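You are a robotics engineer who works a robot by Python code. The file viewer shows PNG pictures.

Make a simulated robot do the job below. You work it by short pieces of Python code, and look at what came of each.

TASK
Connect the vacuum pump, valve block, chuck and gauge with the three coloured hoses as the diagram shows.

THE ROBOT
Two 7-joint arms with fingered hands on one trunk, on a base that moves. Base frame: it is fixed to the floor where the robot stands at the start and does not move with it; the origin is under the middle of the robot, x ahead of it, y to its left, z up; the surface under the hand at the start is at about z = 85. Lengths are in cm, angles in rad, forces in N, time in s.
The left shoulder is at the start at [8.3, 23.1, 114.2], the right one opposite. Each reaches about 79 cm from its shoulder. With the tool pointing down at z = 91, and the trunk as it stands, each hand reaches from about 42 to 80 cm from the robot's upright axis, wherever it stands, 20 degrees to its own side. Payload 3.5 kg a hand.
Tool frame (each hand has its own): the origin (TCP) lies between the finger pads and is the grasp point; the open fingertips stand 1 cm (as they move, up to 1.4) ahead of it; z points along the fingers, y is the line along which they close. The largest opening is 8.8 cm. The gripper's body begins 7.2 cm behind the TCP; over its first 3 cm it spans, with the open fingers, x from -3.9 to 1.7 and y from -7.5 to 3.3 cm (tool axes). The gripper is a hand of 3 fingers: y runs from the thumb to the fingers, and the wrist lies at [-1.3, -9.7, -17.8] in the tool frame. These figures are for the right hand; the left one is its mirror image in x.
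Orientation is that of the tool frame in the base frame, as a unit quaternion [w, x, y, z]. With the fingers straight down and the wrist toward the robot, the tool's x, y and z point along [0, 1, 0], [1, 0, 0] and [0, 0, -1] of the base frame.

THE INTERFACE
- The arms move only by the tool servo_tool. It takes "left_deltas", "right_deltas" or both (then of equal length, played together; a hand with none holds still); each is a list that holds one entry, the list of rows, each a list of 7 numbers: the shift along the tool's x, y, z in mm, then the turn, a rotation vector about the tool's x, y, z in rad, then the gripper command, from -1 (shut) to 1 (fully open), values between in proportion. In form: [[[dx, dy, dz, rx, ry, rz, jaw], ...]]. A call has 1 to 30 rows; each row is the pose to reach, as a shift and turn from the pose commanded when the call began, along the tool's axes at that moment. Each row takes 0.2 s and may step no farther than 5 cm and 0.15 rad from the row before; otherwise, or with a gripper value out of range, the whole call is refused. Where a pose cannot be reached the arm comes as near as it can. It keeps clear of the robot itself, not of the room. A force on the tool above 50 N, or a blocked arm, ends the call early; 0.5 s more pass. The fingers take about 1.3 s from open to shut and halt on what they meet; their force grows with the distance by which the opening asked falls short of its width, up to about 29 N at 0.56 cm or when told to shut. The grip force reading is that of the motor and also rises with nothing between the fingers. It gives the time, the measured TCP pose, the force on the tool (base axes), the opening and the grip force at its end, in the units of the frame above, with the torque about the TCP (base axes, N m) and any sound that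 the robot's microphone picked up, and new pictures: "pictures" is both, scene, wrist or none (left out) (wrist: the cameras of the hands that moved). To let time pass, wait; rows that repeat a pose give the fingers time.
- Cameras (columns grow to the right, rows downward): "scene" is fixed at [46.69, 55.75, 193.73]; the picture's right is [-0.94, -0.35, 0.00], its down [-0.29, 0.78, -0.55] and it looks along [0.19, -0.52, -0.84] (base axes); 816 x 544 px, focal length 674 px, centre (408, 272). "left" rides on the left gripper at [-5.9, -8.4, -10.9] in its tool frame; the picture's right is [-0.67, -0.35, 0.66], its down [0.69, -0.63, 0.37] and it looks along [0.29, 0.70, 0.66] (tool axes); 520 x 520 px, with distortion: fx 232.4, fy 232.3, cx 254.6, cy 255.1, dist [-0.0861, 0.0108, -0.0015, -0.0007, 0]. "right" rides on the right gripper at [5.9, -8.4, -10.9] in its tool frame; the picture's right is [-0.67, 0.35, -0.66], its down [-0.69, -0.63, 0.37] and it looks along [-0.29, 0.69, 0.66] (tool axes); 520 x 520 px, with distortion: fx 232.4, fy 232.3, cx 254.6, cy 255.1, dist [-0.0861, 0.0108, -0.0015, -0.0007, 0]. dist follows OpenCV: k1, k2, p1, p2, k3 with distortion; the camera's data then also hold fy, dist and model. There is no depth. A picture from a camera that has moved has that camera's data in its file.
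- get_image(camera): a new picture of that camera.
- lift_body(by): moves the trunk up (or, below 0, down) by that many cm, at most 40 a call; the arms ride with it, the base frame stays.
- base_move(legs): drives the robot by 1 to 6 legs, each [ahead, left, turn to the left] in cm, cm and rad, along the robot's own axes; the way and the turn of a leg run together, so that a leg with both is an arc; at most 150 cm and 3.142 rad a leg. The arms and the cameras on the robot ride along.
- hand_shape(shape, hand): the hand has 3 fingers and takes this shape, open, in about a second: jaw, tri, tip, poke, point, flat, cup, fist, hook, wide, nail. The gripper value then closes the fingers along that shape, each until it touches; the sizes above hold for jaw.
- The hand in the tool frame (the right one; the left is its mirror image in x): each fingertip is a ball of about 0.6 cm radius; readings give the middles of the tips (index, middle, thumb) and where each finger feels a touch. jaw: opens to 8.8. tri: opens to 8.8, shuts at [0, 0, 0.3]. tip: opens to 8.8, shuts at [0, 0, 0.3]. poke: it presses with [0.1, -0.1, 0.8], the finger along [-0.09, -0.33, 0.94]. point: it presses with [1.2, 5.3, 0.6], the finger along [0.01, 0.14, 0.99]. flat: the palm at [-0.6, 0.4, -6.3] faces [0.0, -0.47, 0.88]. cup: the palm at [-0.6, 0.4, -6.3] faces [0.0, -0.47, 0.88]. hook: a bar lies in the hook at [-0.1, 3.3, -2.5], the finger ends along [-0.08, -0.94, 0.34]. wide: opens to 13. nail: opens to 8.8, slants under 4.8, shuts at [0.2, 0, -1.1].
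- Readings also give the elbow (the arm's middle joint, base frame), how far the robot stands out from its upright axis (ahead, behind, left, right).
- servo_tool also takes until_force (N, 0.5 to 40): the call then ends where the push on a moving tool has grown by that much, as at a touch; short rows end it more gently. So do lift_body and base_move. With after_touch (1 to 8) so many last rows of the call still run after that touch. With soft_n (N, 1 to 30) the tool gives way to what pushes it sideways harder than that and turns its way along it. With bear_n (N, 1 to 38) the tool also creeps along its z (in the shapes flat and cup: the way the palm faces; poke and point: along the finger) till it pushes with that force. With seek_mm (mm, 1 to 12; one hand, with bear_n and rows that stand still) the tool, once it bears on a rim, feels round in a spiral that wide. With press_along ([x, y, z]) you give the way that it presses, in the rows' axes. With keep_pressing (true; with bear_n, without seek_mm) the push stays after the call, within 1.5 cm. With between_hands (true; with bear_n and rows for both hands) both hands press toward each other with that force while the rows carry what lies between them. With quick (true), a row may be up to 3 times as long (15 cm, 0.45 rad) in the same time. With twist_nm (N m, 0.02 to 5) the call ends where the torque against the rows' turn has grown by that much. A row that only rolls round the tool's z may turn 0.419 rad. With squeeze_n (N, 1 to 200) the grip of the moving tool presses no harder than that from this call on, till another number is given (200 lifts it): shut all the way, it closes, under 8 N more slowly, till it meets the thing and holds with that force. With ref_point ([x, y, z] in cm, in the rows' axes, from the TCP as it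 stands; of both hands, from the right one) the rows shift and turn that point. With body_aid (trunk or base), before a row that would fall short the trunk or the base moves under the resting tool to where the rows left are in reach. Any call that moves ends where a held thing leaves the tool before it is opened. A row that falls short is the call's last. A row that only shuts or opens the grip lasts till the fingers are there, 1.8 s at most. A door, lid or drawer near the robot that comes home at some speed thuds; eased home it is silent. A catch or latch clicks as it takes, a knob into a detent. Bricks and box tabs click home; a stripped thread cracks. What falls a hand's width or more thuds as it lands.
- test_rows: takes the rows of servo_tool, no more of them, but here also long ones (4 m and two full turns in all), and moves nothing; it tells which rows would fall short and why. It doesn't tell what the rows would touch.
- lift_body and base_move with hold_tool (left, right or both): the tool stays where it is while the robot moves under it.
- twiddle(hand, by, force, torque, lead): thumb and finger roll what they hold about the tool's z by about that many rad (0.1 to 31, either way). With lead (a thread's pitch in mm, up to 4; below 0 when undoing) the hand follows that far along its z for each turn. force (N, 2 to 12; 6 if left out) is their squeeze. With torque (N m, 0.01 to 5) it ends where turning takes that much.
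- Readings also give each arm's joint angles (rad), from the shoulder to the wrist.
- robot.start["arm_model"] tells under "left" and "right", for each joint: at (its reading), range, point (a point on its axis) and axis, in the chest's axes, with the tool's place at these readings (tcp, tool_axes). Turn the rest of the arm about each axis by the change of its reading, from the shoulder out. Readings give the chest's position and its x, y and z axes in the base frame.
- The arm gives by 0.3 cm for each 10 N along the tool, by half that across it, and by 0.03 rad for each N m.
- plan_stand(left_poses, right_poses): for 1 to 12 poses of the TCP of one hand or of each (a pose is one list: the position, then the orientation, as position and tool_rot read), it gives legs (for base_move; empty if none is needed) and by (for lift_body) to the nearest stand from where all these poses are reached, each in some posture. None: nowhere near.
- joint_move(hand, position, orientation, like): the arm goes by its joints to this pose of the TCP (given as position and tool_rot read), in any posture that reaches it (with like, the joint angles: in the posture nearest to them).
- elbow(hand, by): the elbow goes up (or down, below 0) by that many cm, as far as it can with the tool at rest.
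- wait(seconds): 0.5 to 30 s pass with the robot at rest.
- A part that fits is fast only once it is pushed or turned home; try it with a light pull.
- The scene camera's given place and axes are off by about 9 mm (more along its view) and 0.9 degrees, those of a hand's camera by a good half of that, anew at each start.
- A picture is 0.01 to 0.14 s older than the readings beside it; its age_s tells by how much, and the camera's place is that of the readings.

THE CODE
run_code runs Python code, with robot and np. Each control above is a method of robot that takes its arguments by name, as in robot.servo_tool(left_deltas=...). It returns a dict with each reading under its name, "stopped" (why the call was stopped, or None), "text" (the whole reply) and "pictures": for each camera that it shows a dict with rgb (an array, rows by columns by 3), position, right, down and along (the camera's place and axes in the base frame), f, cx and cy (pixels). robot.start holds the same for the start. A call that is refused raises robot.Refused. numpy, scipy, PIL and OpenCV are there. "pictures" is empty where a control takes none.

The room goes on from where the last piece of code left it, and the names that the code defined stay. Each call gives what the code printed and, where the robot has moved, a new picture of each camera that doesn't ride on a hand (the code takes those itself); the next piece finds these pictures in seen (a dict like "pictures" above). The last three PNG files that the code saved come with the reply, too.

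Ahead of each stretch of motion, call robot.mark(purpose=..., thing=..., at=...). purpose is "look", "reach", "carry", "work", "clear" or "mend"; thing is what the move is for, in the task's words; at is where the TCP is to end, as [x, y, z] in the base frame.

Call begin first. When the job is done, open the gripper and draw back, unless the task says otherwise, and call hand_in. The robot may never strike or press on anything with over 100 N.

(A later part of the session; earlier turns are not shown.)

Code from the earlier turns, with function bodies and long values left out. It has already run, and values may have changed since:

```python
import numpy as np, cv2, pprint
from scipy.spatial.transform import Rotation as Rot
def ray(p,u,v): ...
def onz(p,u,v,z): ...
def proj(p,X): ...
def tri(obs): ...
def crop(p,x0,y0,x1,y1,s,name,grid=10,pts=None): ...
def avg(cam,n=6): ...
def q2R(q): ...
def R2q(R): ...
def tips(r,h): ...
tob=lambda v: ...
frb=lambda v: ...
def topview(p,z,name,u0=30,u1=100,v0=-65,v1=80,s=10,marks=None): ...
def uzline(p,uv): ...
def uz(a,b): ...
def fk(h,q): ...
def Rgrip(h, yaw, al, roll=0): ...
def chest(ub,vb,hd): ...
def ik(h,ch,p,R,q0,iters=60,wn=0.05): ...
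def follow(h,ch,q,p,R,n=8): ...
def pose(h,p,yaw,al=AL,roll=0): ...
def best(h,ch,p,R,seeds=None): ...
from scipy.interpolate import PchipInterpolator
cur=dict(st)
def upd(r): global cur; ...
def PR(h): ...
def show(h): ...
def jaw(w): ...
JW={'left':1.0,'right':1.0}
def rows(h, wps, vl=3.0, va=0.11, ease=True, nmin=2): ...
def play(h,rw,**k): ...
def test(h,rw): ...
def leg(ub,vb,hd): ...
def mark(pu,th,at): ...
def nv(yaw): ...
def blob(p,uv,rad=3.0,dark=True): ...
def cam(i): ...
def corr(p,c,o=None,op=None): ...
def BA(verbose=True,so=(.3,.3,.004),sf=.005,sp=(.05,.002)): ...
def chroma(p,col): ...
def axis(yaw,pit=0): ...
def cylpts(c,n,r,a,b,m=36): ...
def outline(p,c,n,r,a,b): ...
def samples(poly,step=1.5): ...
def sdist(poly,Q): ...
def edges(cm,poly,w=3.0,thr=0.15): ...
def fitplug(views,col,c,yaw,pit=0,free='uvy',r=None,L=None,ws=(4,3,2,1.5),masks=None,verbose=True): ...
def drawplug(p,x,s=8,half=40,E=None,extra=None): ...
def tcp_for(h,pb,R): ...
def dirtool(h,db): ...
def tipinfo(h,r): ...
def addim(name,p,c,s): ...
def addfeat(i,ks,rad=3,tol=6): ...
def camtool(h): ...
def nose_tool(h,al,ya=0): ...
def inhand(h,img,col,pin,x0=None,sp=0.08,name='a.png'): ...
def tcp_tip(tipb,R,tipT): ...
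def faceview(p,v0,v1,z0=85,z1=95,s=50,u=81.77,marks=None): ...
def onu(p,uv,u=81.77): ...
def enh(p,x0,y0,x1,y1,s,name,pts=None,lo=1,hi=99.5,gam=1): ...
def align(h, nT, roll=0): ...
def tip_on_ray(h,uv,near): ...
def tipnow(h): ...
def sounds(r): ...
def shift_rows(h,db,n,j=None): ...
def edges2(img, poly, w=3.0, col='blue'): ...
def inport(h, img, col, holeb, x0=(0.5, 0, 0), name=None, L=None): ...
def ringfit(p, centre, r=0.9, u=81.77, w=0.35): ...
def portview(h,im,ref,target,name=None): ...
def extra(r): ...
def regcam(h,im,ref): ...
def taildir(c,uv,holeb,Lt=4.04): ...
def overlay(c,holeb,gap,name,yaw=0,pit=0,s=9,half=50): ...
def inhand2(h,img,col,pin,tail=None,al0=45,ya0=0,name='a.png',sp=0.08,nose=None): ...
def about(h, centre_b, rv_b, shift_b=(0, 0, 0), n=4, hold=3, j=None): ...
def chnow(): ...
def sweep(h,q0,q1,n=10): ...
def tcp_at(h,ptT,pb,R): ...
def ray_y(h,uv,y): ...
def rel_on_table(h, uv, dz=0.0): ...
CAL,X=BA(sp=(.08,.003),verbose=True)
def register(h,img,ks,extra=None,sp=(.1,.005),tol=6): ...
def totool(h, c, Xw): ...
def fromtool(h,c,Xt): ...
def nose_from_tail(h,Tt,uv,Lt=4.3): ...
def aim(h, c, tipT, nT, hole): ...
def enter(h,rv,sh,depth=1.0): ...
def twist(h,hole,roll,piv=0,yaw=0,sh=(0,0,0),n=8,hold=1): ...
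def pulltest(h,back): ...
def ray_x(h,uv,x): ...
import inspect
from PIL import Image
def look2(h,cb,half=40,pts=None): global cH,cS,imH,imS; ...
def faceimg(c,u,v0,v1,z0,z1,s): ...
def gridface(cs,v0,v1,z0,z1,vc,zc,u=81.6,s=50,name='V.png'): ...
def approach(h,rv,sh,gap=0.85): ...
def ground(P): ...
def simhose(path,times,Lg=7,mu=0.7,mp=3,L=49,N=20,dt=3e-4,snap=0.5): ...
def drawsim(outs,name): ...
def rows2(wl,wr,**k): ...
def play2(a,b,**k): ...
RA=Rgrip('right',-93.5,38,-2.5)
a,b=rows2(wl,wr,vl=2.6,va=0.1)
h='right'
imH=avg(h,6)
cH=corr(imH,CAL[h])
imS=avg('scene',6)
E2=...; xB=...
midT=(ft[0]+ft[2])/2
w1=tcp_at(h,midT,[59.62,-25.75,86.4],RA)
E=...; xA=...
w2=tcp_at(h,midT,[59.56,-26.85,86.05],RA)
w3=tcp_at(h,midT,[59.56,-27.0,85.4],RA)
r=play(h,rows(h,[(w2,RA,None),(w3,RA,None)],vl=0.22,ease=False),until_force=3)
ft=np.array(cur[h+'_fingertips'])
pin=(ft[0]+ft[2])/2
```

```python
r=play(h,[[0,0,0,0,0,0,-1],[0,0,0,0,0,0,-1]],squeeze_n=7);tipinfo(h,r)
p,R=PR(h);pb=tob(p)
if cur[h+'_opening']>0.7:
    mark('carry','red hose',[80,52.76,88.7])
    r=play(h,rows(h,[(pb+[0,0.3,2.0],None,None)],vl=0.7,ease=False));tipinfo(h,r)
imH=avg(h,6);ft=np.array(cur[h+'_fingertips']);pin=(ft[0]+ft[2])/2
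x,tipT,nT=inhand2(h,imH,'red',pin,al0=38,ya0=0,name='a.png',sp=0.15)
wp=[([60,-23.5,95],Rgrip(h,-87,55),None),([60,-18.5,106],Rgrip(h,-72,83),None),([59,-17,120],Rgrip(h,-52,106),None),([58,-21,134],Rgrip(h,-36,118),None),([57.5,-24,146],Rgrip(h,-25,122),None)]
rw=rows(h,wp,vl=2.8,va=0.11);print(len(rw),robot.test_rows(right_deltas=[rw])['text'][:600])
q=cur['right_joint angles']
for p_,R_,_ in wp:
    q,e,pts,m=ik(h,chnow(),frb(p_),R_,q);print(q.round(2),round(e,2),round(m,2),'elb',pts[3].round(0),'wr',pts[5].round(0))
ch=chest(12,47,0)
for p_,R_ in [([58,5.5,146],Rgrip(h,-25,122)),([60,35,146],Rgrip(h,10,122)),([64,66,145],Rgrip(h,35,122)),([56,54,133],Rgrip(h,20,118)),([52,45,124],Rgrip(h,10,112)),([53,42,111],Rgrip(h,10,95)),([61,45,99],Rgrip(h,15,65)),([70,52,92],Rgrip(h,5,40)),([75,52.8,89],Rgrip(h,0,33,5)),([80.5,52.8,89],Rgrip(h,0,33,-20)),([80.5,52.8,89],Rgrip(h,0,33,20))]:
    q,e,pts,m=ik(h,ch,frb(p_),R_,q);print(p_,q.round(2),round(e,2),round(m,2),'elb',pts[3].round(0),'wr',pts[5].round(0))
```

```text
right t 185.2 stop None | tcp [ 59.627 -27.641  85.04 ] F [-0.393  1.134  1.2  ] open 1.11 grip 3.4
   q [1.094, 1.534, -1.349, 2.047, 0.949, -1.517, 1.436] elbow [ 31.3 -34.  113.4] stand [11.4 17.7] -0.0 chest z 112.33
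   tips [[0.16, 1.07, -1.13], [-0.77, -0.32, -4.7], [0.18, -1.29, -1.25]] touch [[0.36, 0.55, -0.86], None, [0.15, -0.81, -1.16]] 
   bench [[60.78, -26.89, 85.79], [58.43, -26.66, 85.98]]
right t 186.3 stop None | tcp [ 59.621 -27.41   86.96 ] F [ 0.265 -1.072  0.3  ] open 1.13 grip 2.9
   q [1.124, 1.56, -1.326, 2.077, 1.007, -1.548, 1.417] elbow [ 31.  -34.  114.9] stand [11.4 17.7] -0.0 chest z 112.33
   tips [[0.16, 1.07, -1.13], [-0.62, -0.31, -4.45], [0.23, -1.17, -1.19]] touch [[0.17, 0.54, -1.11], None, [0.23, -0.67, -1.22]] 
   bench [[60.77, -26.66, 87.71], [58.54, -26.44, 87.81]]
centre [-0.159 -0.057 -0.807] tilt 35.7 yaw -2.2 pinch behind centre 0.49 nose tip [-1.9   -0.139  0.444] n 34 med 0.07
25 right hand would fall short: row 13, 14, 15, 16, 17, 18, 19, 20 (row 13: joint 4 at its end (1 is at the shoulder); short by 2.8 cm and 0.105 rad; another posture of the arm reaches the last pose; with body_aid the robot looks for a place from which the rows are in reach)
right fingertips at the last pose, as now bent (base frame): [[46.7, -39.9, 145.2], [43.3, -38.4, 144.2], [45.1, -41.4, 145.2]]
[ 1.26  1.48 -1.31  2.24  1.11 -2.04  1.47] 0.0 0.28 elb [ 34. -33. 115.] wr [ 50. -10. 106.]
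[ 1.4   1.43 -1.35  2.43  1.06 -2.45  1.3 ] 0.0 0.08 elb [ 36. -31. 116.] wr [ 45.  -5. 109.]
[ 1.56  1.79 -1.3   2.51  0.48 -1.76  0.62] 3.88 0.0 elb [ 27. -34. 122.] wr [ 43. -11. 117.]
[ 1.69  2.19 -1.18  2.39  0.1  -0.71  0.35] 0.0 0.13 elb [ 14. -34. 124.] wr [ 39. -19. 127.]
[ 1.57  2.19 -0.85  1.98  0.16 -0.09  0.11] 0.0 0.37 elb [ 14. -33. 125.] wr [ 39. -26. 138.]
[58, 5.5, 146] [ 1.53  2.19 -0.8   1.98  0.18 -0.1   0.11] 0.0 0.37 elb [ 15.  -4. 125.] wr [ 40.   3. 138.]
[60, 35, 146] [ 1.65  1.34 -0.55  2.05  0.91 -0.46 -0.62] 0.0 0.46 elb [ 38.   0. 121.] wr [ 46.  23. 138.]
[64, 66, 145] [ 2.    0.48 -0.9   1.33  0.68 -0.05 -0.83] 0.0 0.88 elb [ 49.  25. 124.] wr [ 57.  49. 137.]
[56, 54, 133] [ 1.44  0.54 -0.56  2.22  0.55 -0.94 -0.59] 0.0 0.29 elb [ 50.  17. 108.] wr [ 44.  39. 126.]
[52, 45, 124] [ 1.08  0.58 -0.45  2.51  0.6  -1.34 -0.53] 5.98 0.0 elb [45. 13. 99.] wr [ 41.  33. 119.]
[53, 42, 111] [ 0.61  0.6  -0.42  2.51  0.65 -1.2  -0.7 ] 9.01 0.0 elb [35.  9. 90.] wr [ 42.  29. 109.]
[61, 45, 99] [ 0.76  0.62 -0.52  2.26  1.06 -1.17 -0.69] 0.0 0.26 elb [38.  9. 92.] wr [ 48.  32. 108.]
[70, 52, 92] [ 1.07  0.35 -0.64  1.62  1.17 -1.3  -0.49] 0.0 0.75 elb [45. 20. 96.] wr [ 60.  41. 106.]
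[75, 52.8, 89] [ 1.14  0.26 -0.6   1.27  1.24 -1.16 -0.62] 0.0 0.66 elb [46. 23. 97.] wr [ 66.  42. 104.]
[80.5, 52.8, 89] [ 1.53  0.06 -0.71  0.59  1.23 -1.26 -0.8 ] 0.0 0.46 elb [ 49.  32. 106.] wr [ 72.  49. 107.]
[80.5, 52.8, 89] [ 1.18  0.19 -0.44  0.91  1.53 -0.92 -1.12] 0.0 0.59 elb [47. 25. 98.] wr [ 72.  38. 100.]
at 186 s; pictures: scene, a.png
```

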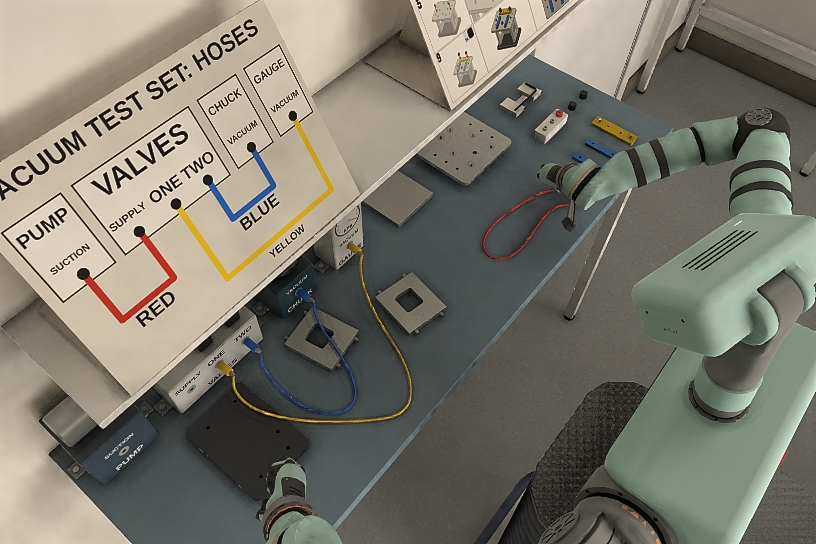

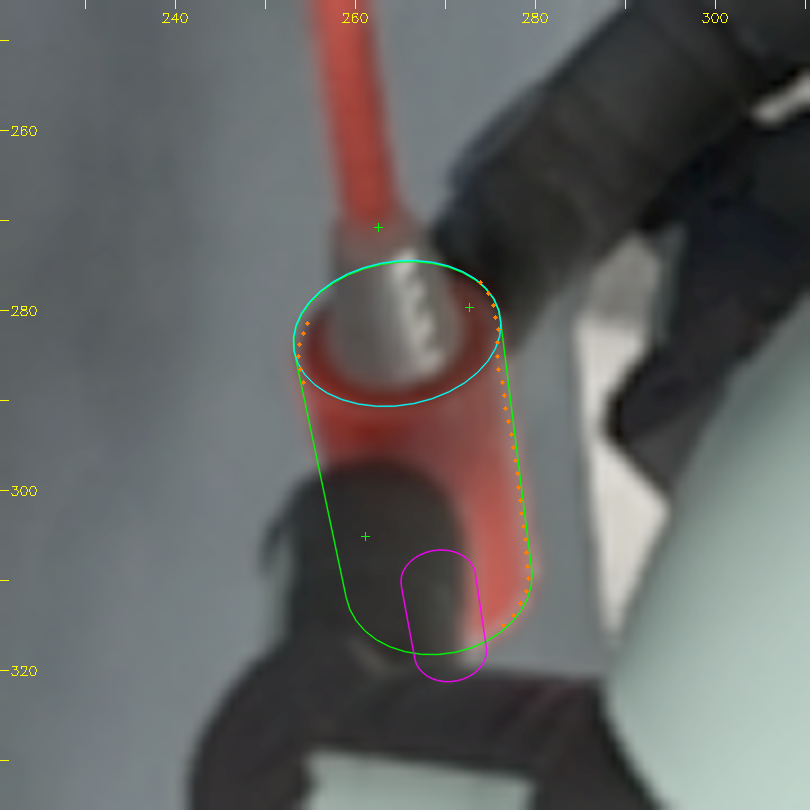

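```python
wp=[([60.5,-25,95],Rgrip(h,-84,53),None),([62,-24,106],Rgrip(h,-62,80),None),([63,-24.5,120],Rgrip(h,-40,104),None),([61,-25,134],Rgrip(h,-28,117),None),([58.5,-25,146],Rgrip(h,-20,122),None)]
rw=rows(h,wp,vl=2.8,va=0.11);print(len(rw),robot.test_rows(right_deltas=[rw])['text'][:600])
q=cur['right_joint angles']
for p_,R_,_ in wp:
    q,e,pts,m=ik(h,chnow(),frb(p_),R_,q);print(q.round(2),round(e,2),round(m,2),'elb',pts[3].round(0),'wr',pts[5].round(0),'front',tob(frb(p_)+R_@[0,5.5,-5]).round(1))
ch=chest(12,47,0)
for p_,R_ in [([58,5.5,146],Rgrip(h,-20,122)),([60,35,146],Rgrip(h,15,122)),([65,67,145],Rgrip(h,45,122)),([57,55,134],Rgrip(h,50,118)),([54,46,124],Rgrip(h,52,112)),([55,42,111],Rgrip(h,50,95)),([62,45,99],Rgrip(h,35,65)),([70,52,92],Rgrip(h,10,40)),([75,52.8,89],Rgrip(h,0,33,5))]:
    q,e,pts,m=ik(h,ch,frb(p_),R_,q);print(p_,q.round(2),round(e,2),round(m,2),'elb',pts[3].round(0),'wr',pts[5].round(0))
pA=[(66,68,141),(63.5,64,137.5),(57,55,132),(54,46,122),(55,42,109),(62,45,97.5),(69,51.5,91),(72.3,52.8,89.6),(78.2,52.8,89.6)]
pB=[(66,69,141),(64,66,137.5),(58,57,132),(54,48,123),(55,44,110),(62,46,98),(69,51.5,91),(72.3,52.8,89.6),(78.2,52.8,89.6)]
pC=[(63,70,141),(62,66,137.5),(58,56,132),(55,46,123),(56,41,110),(63,44,98),(69,51.5,91),(72.3,52.8,89.6),(78.2,52.8,89.6)]
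tt=[0,0.8,1.8,2.8,3.8,4.9,5.7,6.1,6.9]
outs=[simhose(p_,tt,Lg=Lg) for Lg in (6,8.5) for p_ in (pA,pB,pC)]
drawsim(outs,'M.png')
```

```text
26 every row is in reach
right fingertips at the last pose, as now bent (base frame): [[47.2, -41.1, 145.2], [43.7, -40.0, 144.2], [45.7, -42.8, 145.2]]
[ 1.24  1.56 -1.3   2.23  1.01 -1.83  1.34] 0.0 0.29 elb [ 32. -33. 116.] wr [ 49. -13. 107.] front [ 65.6 -20.5  98. ]
[ 1.3   1.73 -1.31  2.4   0.59 -1.65  0.9 ] 0.0 0.12 elb [ 28. -34. 119.] wr [ 45. -13. 110.] front [ 64.5 -17.1 106.9]
[ 1.35  2.06 -1.25  2.35 -0.09 -0.91  0.7 ] 0.0 0.17 elb [ 19. -34. 124.] wr [ 43. -21. 117.] front [ 62.8 -17.2 118.8]
[ 1.59  2.2  -1.2   2.16 -0.6  -0.39  0.92] 0.0 0.36 elb [ 14. -33. 124.] wr [ 42. -26. 127.] front [ 59.6 -18.1 131.7]
[ 2.13  2.11 -1.35  1.9  -0.88  0.11  0.93] 0.0 0.45 elb [ 17. -35. 122.] wr [ 40. -29. 138.] front [ 56.4 -18.4 143.4]
[58, 5.5, 146] [ 1.85  2.15 -1.08  1.95 -0.99  0.05  1.15] 0.0 0.42 elb [ 16.  -5. 123.] wr [ 40.   2. 138.]
[60, 35, 146] [ 2.04  1.54 -1.11  2.03 -0.13 -0.16  0.46] 0.0 0.48 elb [ 33.  -1. 127.] wr [ 47.  22. 138.]
[65, 67, 145] [ 1.94  0.35 -0.73  1.12 -0.57  0.35  0.12] 0.0 0.76 elb [ 50.  28. 121.] wr [ 61.  49. 137.]
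[57, 55, 134] [ 1.55  0.81 -0.73  1.92 -0.49  0.16  0.3 ] 0.0 0.59 elb [ 48.  11. 114.] wr [ 54.  36. 127.]
[54, 46, 124] [ 1.1   1.02 -0.53  2.2  -0.5   0.35  0.21] 0.0 0.32 elb [ 42.   3. 106.] wr [ 51.  27. 119.]
[55, 42, 111] [ 0.88  1.2  -0.61  2.22 -0.55  0.49  0.16] 0.0 0.29 elb [ 36.  -2. 105.] wr [ 51.  22. 111.]
[62, 45, 99] [ 1.59  1.17 -1.53  2.06 -0.63  0.1   0.81] 0.0 0.45 elb [ 43.   3. 116.] wr [ 55.  28. 108.]
[70, 52, 92] [ 2.08  0.6  -2.12  1.6  -0.08 -0.08  1.28] 0.0 0.45 elb [ 49.  21. 124.] wr [ 61.  41. 106.]
[75, 52.8, 89] [ 1.96  0.47 -2.1   1.28 -0.02  0.06  1.34] 0.0 0.46 elb [ 50.  24. 119.] wr [ 66.  42. 104.]
at 186 s; pictures: scene, M.png
```

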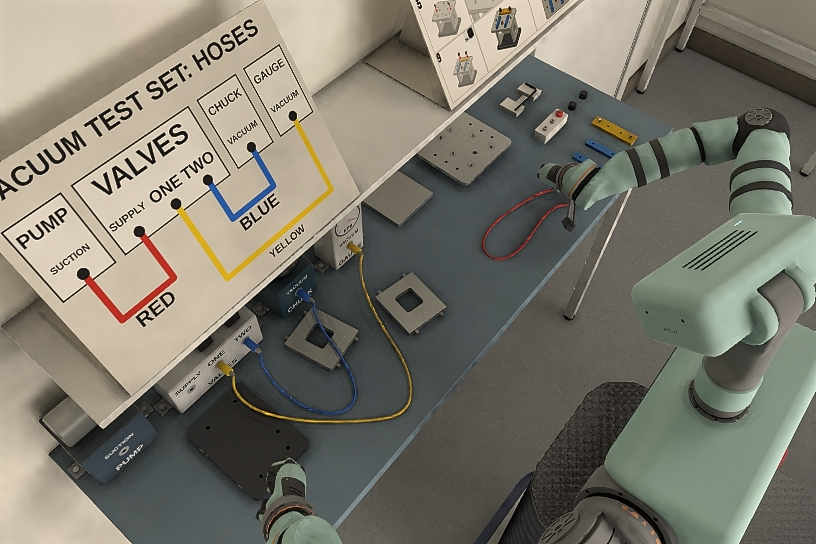

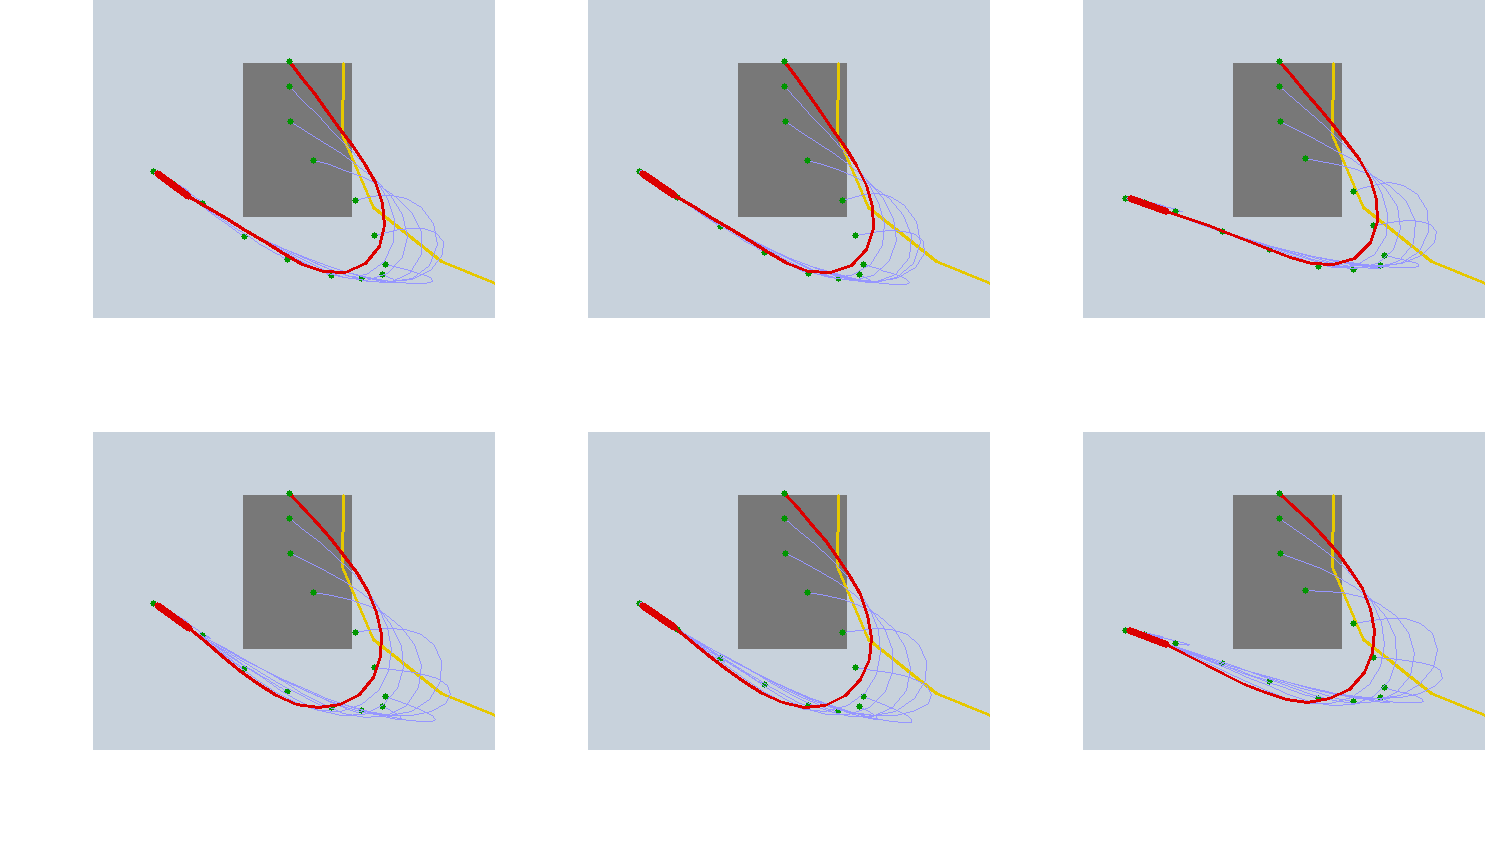

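```python
src=inspect.getsource(simhose).replace('snap=0.5):','snap=0.5,init=None):').replace("    kb=np.full","    if init is not None: X_=init.copy()\n    kb=np.full").replace('def simhose','def simhose2')
exec(src)
tr=np.array([(59.7,-25.0,87.5),(62,-21.5,86.5),(64,-15,85.5),(64.7,-10,85.5),(64,-6.5,85.5),(61.5,-3.8,85.5),(59,-4.5,85.5),(57.5,-7,85.5),(57.3,-11,85.5),(58.3,-19,85.5),(57.7,-23.5,85.6),(55.7,-25.6,85.9)])
s_=np.r_[0,np.cumsum(np.linalg.norm(np.diff(tr,axis=0),axis=1))];print(s_[-1])
init=np.vstack([PchipInterpolator(s_,tr,axis=0)(np.linspace(0,s_[-1],21)),[55.7,-27.75,85.9],[55.7,-29.9,85.9]])
for nm,pp in [('old',[tr[0],(60.7,-23,94.5),(61.5,-22.5,105),(62,-24,117.5),(60,-25,131.5),(58,-25,143.5)]),('new',[tr[0],(60.7,-23,94.5),(61.5,-22,105),(62.5,-22,117.5),(62,-19,131.5),(60,-15,143.5)])]:
    for Lg in (6,8.5):
        o=simhose2(pp,[0,0.9,1.9,3,4.1,5.2],Lg=Lg,init=init,L=s_[-1],snap=0.6)
        print(nm,Lg,[tuple(a[-1].round(0).astype(int).tolist()) for a in o],'min u',min(a[:,0].min() for a in o).round(1))
```

```text
48.51270588850199
old 6 [(56, -30, 86), (55, -30, 86), (55, -30, 86), (55, -30, 86), (55, -30, 86), (56, -30, 86), (56, -30, 86), (55, -30, 86), (58, -29, 87), (60, -22, 91), (57, -27, 91), (58, -26, 91)] min u 53.8
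old 8.5 [(56, -30, 86), (56, -30, 86), (56, -30, 86), (56, -30, 86), (56, -30, 86), (56, -30, 86), (52, -30, 86), (51, -29, 86), (54, -27, 87), (62, -23, 91), (55, -27, 91), (57, -26, 91)] min u 51.2
new 6 [(56, -30, 86), (55, -30, 86), (55, -30, 86), (55, -30, 86), (55, -30, 86), (56, -30, 86), (56, -30, 86), (54, -30, 86), (60, -20, 87), (61, -11, 91), (59, -18, 91), (61, -15, 90)] min u 54.0
new 8.5 [(56, -30, 86), (56, -30, 86), (56, -30, 86), (56, -30, 86), (56, -30, 86), (56, -30, 86), (53, -30, 86), (52, -29, 86), (59, -22, 87), (62, -11, 91), (58, -18, 91), (61, -16, 90)] min u 51.9
at 186 s; pictures: none, as the robot has not moved
```

```python
wp=[([60.7,-24.5,95],Rgrip(h,-80,53),None),([62.3,-20.5,106],Rgrip(h,-48,80),None),([63.5,-14.5,120],Rgrip(h,-18,104),None),([63,-9,134],Rgrip(h,-5,117),None),([61,-5,146],Rgrip(h,3,122),None)]
pp=[tr[0]]+[tob(frb(p_)+R_@(tipT-4.3*nT)) for p_,R_,_ in wp]
for Lg in (6,8.5):
    o=simhose2(pp,[0,1.0,2.1,3.3,4.5,5.8],Lg=Lg,init=init,L=s_[-1],snap=0.6)
    print(Lg,[tuple(a[-1].round(0).astype(int).tolist()) for a in o],'min u',min(a[:,0].min() for a in o).round(1))
rw=rows(h,wp,vl=2.7,va=0.11);t=robot.test_rows(right_deltas=[rw])['text'];print(len(rw),t[:600])
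q=cur['right_joint angles']
for p_,R_,_ in wp:
    q,e,pts,m=ik(h,chnow(),frb(p_),R_,q);print(q.round(2),round(e,2),round(m,2),'elb',pts[3].round(0),'wr',pts[5].round(0),'front',tob(frb(p_)+R_@[-2.4,5.5,-3]).round(1))
```

```text
6 [(56, -30, 86), (55, -30, 86), (55, -30, 86), (55, -30, 86), (55, -30, 86), (55, -30, 86), (55, -30, 86), (55, -30, 86), (58, -23, 86), (61, -6, 87), (60, -4, 91), (60, -6, 91), (61, -4, 91)] min u 54.8
8.5 [(56, -30, 86), (56, -30, 86), (56, -30, 86), (56, -30, 86), (56, -30, 86), (56, -30, 86), (56, -30, 86), (55, -30, 86), (57, -25, 86), (62, -5, 87), (60, -4, 91), (60, -6, 91), (61, -4, 91)] min u 53.4
29 every row is in reach
right fingertips at the last pose, as now bent (base frame): [[55.6, -23.2, 145.1], [52.0, -23.5, 144.1], [54.9, -25.3, 145.1]]
[ 1.23  1.58 -1.3   2.25  0.95 -1.74  1.27] 0.0 0.27 elb [ 31. -34. 116.] wr [ 49. -13. 107.] front [ 66.  -22.6  98.7]
[ 1.27  1.8  -1.3   2.45  0.37 -1.33  0.8 ] 0.0 0.06 elb [ 26. -35. 120.] wr [ 44. -14. 110.] front [ 64.7 -14.9 108.9]
[ 1.34  1.99 -1.2   2.37 -0.45 -0.65  0.89] 0.0 0.14 elb [ 21. -34. 123.] wr [ 44. -18. 117.] front [ 61.9  -8.2 121.6]
[ 1.53  1.91 -1.01  2.21 -0.67 -0.35  0.98] 0.0 0.3 elb [ 23. -34. 123.] wr [ 46. -17. 127.] front [ 59.7  -3.2 134.8]
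[ 2.02  1.77 -1.17  2.01 -0.29 -0.07  0.55] 0.0 0.51 elb [ 26. -33. 125.] wr [ 46. -16. 138.] front [ 56.9   0.3 146.4]
at 186 s; pictures: scene
```

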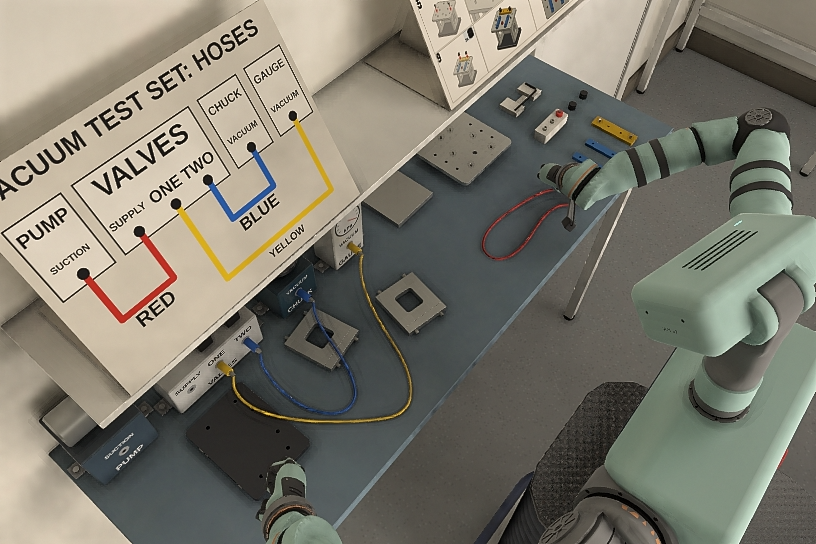

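```python
r=play(h,rw,squeeze_n=24);tipinfo(h,r);print(r.get('heard'))
imH=avg(h,4);imS=avg('scene',2);imL=avg('left',2);cS=corr(imS,CAL['scene']);cL=corr(imL,CAL['left']);cH=corr(imH,CAL[h])
Image.fromarray(np.hstack([cv2.resize(i['rgb'],None,fx=1.7,fy=1.7,interpolation=cv2.INTER_CUBIC) for i in (imL,imH)])).save('L.png')
ft=np.array(cur[h+'_fingertips']);pin=(ft[0]+ft[2])/2
x,tipT,nT=inhand2(h,imH,'red',pin,al0=36,ya0=0,name='a.png',sp=0.15)
```

```text
right t 193.1 stop None | tcp [ 61.175  -4.574 145.88 ] F [ 0.542 -0.342 -0.5  ] open 0.78 grip 11.1
   q [2.059, 1.766, -1.206, 2.019, -0.093, -0.093, 0.367] elbow [ 26.4 -32.8 125.6] stand [11.4 17.7] -0.0 chest z 112.33
   tips [[0.36, 0.92, -0.93], [-0.64, -0.24, -5.02], [0.22, -1.17, -1.09]] touch [[0.3, 0.61, -0.91], None, [0.22, -0.83, -1.11]] 
   bench [[60.54, -3.68, 145.08], [60.42, -5.78, 145.11]]
None
centre [-0.225 -0.05  -0.765] tilt 29.6 yaw 0.1 pinch behind centre 0.57 nose tip [-2.091 -0.046  0.293] n 35 med 0.21
at 197 s; pictures: scene, L.png, a.png
```

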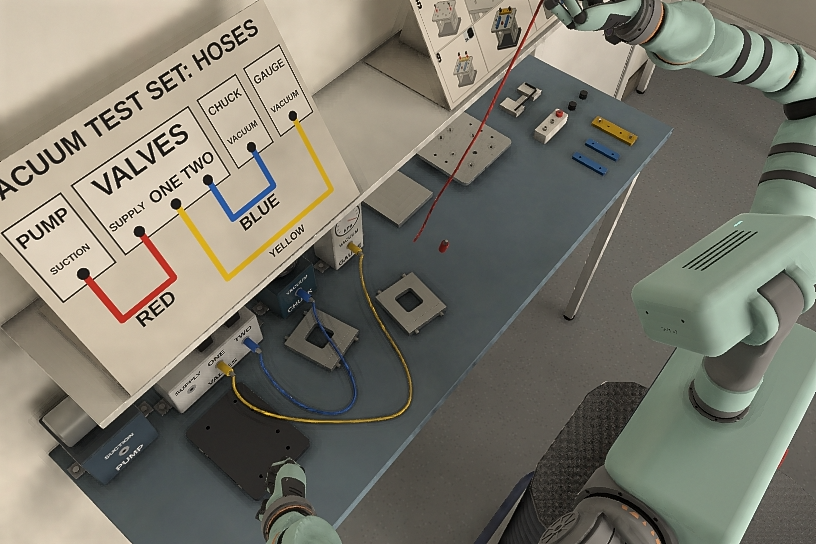

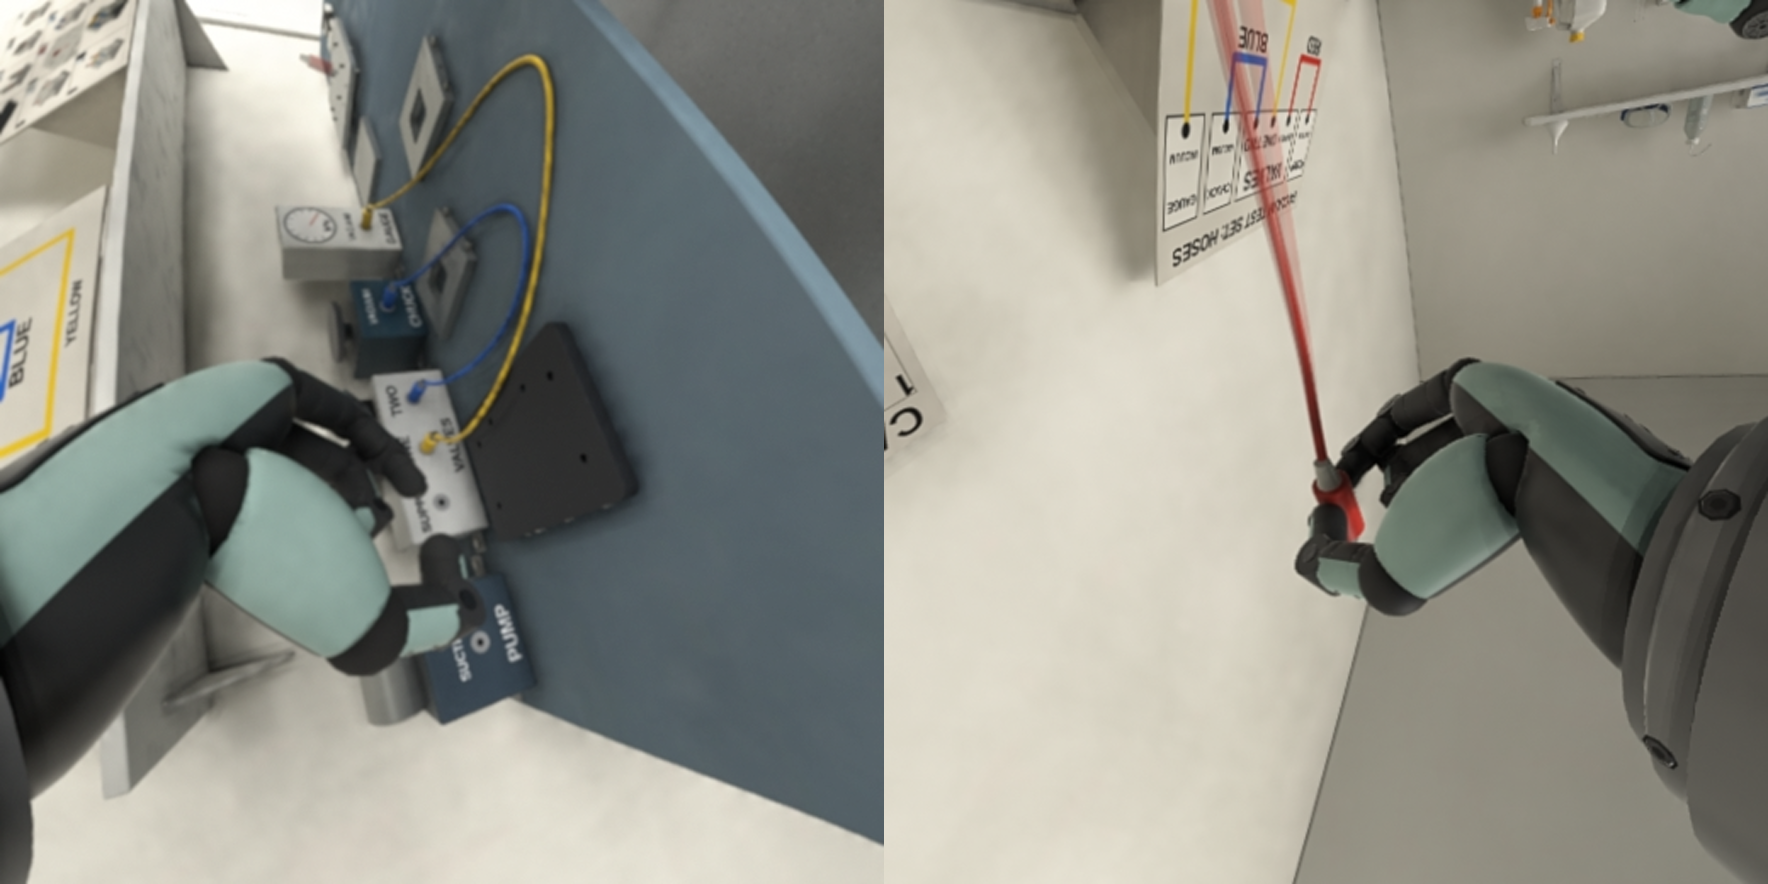

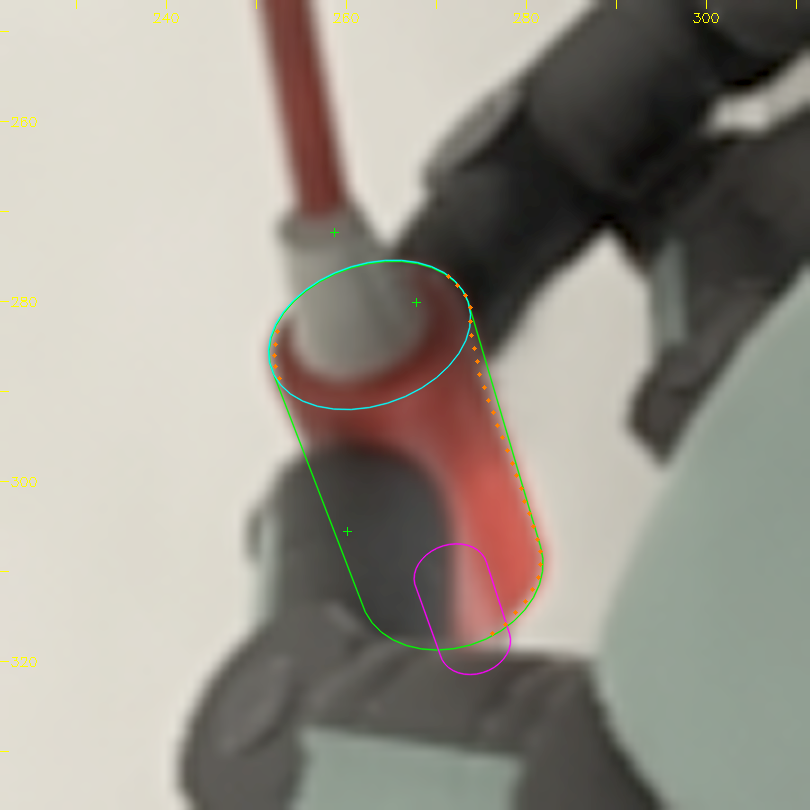

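```python
fr=[];ts=[]
for i in range(6):
    r_=robot.get_image(camera='scene');p_=r_['pictures']['scene'];fr.append(p_);ts.append(r_.get('time'))
print(ts,[p_.get('age_s') for p_ in fr])
Image.fromarray(np.vstack([np.hstack([cv2.resize(p_['rgb'][140:300,380:520],None,fx=3.5,fy=3.5,interpolation=cv2.INTER_CUBIC) for p_ in fr[i:i+3]]) for i in (0,3)])).save('M.png')
```

```text
[None, None, None, None, None, None] [0.108, 0.088, 0.095, 0.111, 0.094, 0.111]
at 203 s; pictures: M.png
```

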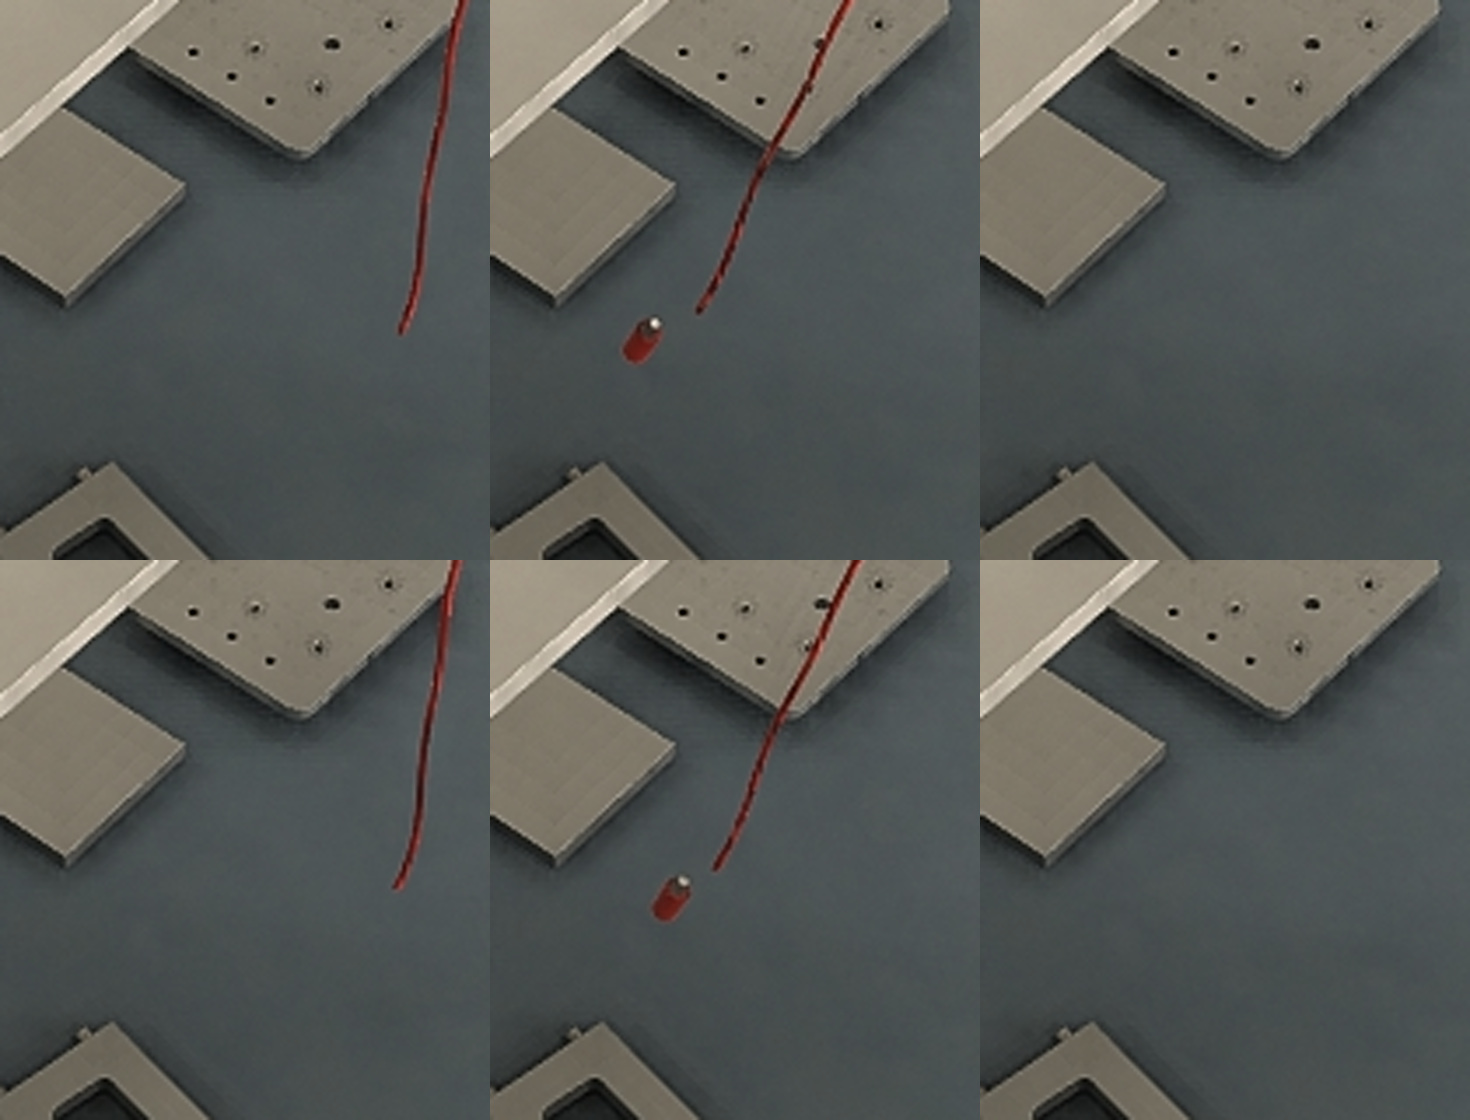

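```python
def track(n,top,drop=53):
    out=[]
    for i in range(n):
        r_=robot.get_image(camera='scene');p_=r_['pictures']['scene'];c=corr(p_,CAL['scene'])
        a=p_['rgb'].astype(float);m=((a[...,0]-a[...,1]>35)&(a[...,0]>1.7*a[...,1])).astype(np.uint8)
        u0,v0=proj(c,frb(np.array(top)-[0,0,drop]))[0];M=np.zeros_like(m);M[int(v0-45):int(v0+70),max(0,int(u0-110)):int(u0+110)]=1
        m=cv2.morphologyEx(m*M,cv2.MORPH_OPEN,np.ones((4,4),np.uint8));ys,xs=np.nonzero(m)
        if len(xs): out.append(tob(onz(c,xs.mean(),ys.mean(),top[2]-drop))[:2])
        else: out.append([np.nan,np.nan])
    return np.array(out),r_
top=tob(PR(h)[0])
T_,r_=track(24,top);print(T_.round(1).tolist());print([k for k in r_.keys()][:12],r_['text'][:200])
```

```text
[[64.8, -1.7], [55.2, -11.5], [64.3, 2.2], [62.0, -5.4], [55.7, -9.1], [65.5, 2.5], [60.2, -7.4], [56.8, -6.6], [66.0, 1.8], [59.6, -8.1], [57.6, -5.4], [65.9, 1.0], [58.5, -8.8], [58.8, -3.5], [65.4, -0.3], [57.7, -9.0], [60.1, -2.1], [65.0, -1.1], [57.6, -8.4], [60.4, -1.8], [64.6, -2.0], [57.7, -8.0], [60.8, -1.6], [64.1, -2.4]]
['stopped', 'text', 'taken', 'pictures'] taken
at 218 s; pictures: none, as the robot has not moved
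```

```python
r=upd(robot.base_move(legs=[leg(12,47,0)]));show('right');show('left');print(r.get('heard'))
tailT=tipT-4.3*nT
def shaped(h,p1,R1,n=16,ramp=7):
    w=np.convolve(np.ones(n-ramp+1),np.ones(ramp));s=np.cumsum(w)/w.sum();p,R=PR(h)
    d=R.T@(frb(p1)-p)*10;rv=Rot.from_matrix(R.T@R1).as_rotvec()
    return [[*map(float,d*a),*map(float,rv*a),JW[h]] for a in s]
R1=Rgrip(h,45,122);p1=tcp_at(h,tailT,[65.5,68.5,142],R1);print(p1)
rw=shaped(h,p1,R1,n=20);print(robot.test_rows(right_deltas=[rw])['text'][:400])
```

```text
right t 224.4 stop None | tcp [ 61.507  24.844 145.89 ] F [-0.603  0.214 -1.   ] open 0.82 grip 10.8
   q [2.07, 1.77, -1.218, 2.021, -0.089, -0.089, 0.36] elbow [ 26.9  -3.2 125.6] stand [12.2 47.2] -0.2 chest z 112.29
left t 224.4 stop None | tcp [57.624 87.46  99.01 ] F [ 0.32  -0.313  0.5  ] open 1.88 grip 0.0
   q [0.508, 2.208, -0.702, 2.182, 2.501, -0.155, -1.421] elbow [ 19.6  96.2 128.1] stand [12.2 47.2] -0.2 chest z 112.29
None
[ 65.939  69.017 144.367]
every row is in reach
right fingertips at the last pose, as now bent (base frame): [[83.9, 44.0, 143.4], [80.9, 41.3, 142.2], [84.8, 42.1, 143.4]]
at 225 s; pictures: scene
```

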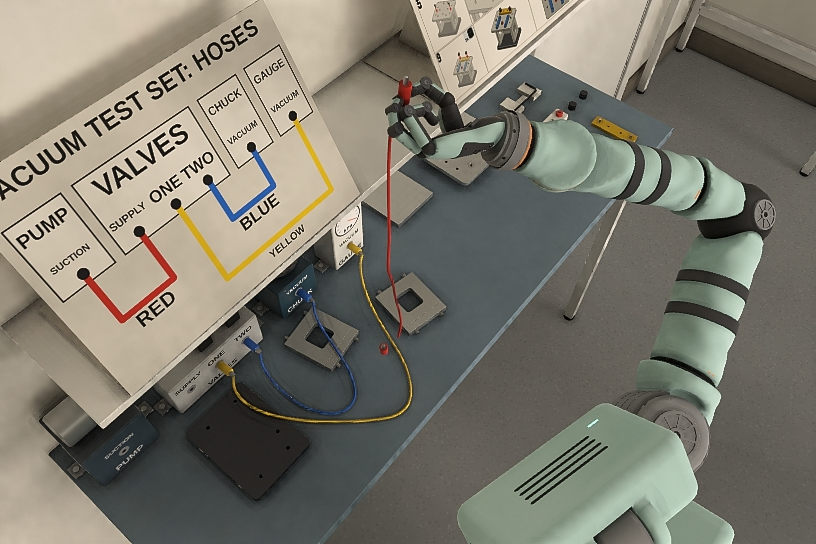

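```python
print({k:tob(X[k]).round(1) for k in ('d_gauge','d_yc','d_corner','d_sup')})
r=play(h,rw);print(r.get('heard'))
top=tob(PR(h)[0]);T_,r_=track(8,top-[0.4,0.5,0],drop=53.3);print(T_.round(1).tolist())
```

```text
{'d_gauge': array([ 80.1,  23.9, 130.1]), 'd_yc': array([ 74.2,  23.9, 119.7]), 'd_corner': array([ 72.3,  19.9, 116.6]), 'd_sup': array([ 80. ,  49.2, 130.1])}
right t 234.2 stop None | tcp [ 66.106  68.925 144.25 ] F [ 0.12   0.571 -1.5  ] open 0.81 grip 11.0
   q [1.958, 0.321, -0.763, 1.045, -0.436, 0.368, -0.024] elbow [ 49.   29.2 121.3] stand [12.2 47.2] -0.2 chest z 112.42
None
[[78.5, 73.8], [72.8, 69.6], [74.0, 70.2], [78.1, 73.6], [72.9, 68.8], [74.7, 71.4], [77.7, 72.7], [72.0, 68.3]]
at 238 s; pictures: scene
```

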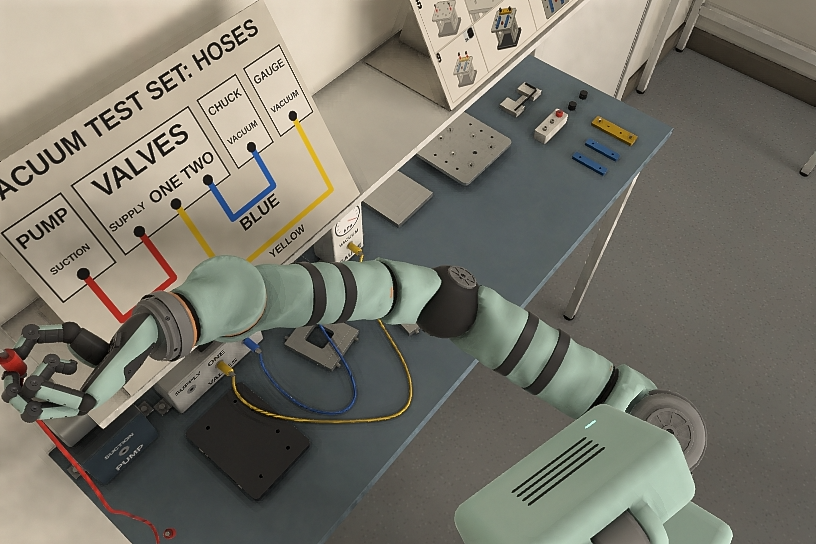

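```python
fr=[robot.get_image(camera='left')['pictures']['left'] for i in range(3)]
Image.fromarray(np.hstack([cv2.resize(p_['rgb'],None,fx=1.15,fy=1.15,interpolation=cv2.INTER_CUBIC) for p_ in fr])).save('L.png')
def redblobs(p_,k=4):
    a=p_['rgb'].astype(float);m=((a[...,0]-a[...,1]>30)&(a[...,0]>1.7*a[...,1])).astype(np.uint8)
    m=cv2.morphologyEx(m,cv2.MORPH_OPEN,np.ones((k,k),np.uint8));n,lab,st_,cen=cv2.connectedComponentsWithStats(m)
    return [(cen[i].round(1).tolist(),int(st_[i,4])) for i in range(1,n)]
for p_ in fr: print(redblobs(p_,6))
fs=[robot.get_image(camera='scene')['pictures']['scene'] for i in range(6)]
for p_ in fs:
    b=[x_ for x_ in redblobs(p_,5) if x_[0][1]>480];print(b,[tob(onz(corr(p_,CAL['scene']),*x_[0],91)).round(1) for x_ in b])
Image.fromarray(np.vstack([np.hstack([cv2.resize(p_['rgb'][400:544,20:260],None,fx=2.4,fy=2.4,interpolation=cv2.INTER_CUBIC) for p_ in fs[i:i+3]]) for i in (0,3)])).save('M.png')
```

```text
[([251.2, 158.3], 216)]
[([1.5, 174.5], 24), ([259.1, 183.4], 211)]
[([250.3, 153.2], 218)]
[] []
[([100.0, 484.0], 25), ([180.0, 526.5], 30)] [array([79.5, 71.8, 91. ]), array([65.5, 68.3, 91. ])]
[] []
[([186.6, 520.9], 39)] [array([65.4, 67.1, 91. ])]
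[([96.0, 484.0], 25), ([174.5, 533.0], 38)] [array([79.9, 72.2, 91. ]), array([65.4, 69.4, 91. ])]
[([168.0, 542.0], 15)] [array([65.2, 70.7, 91. ])]
at 247 s; pictures: L.png, M.png
```

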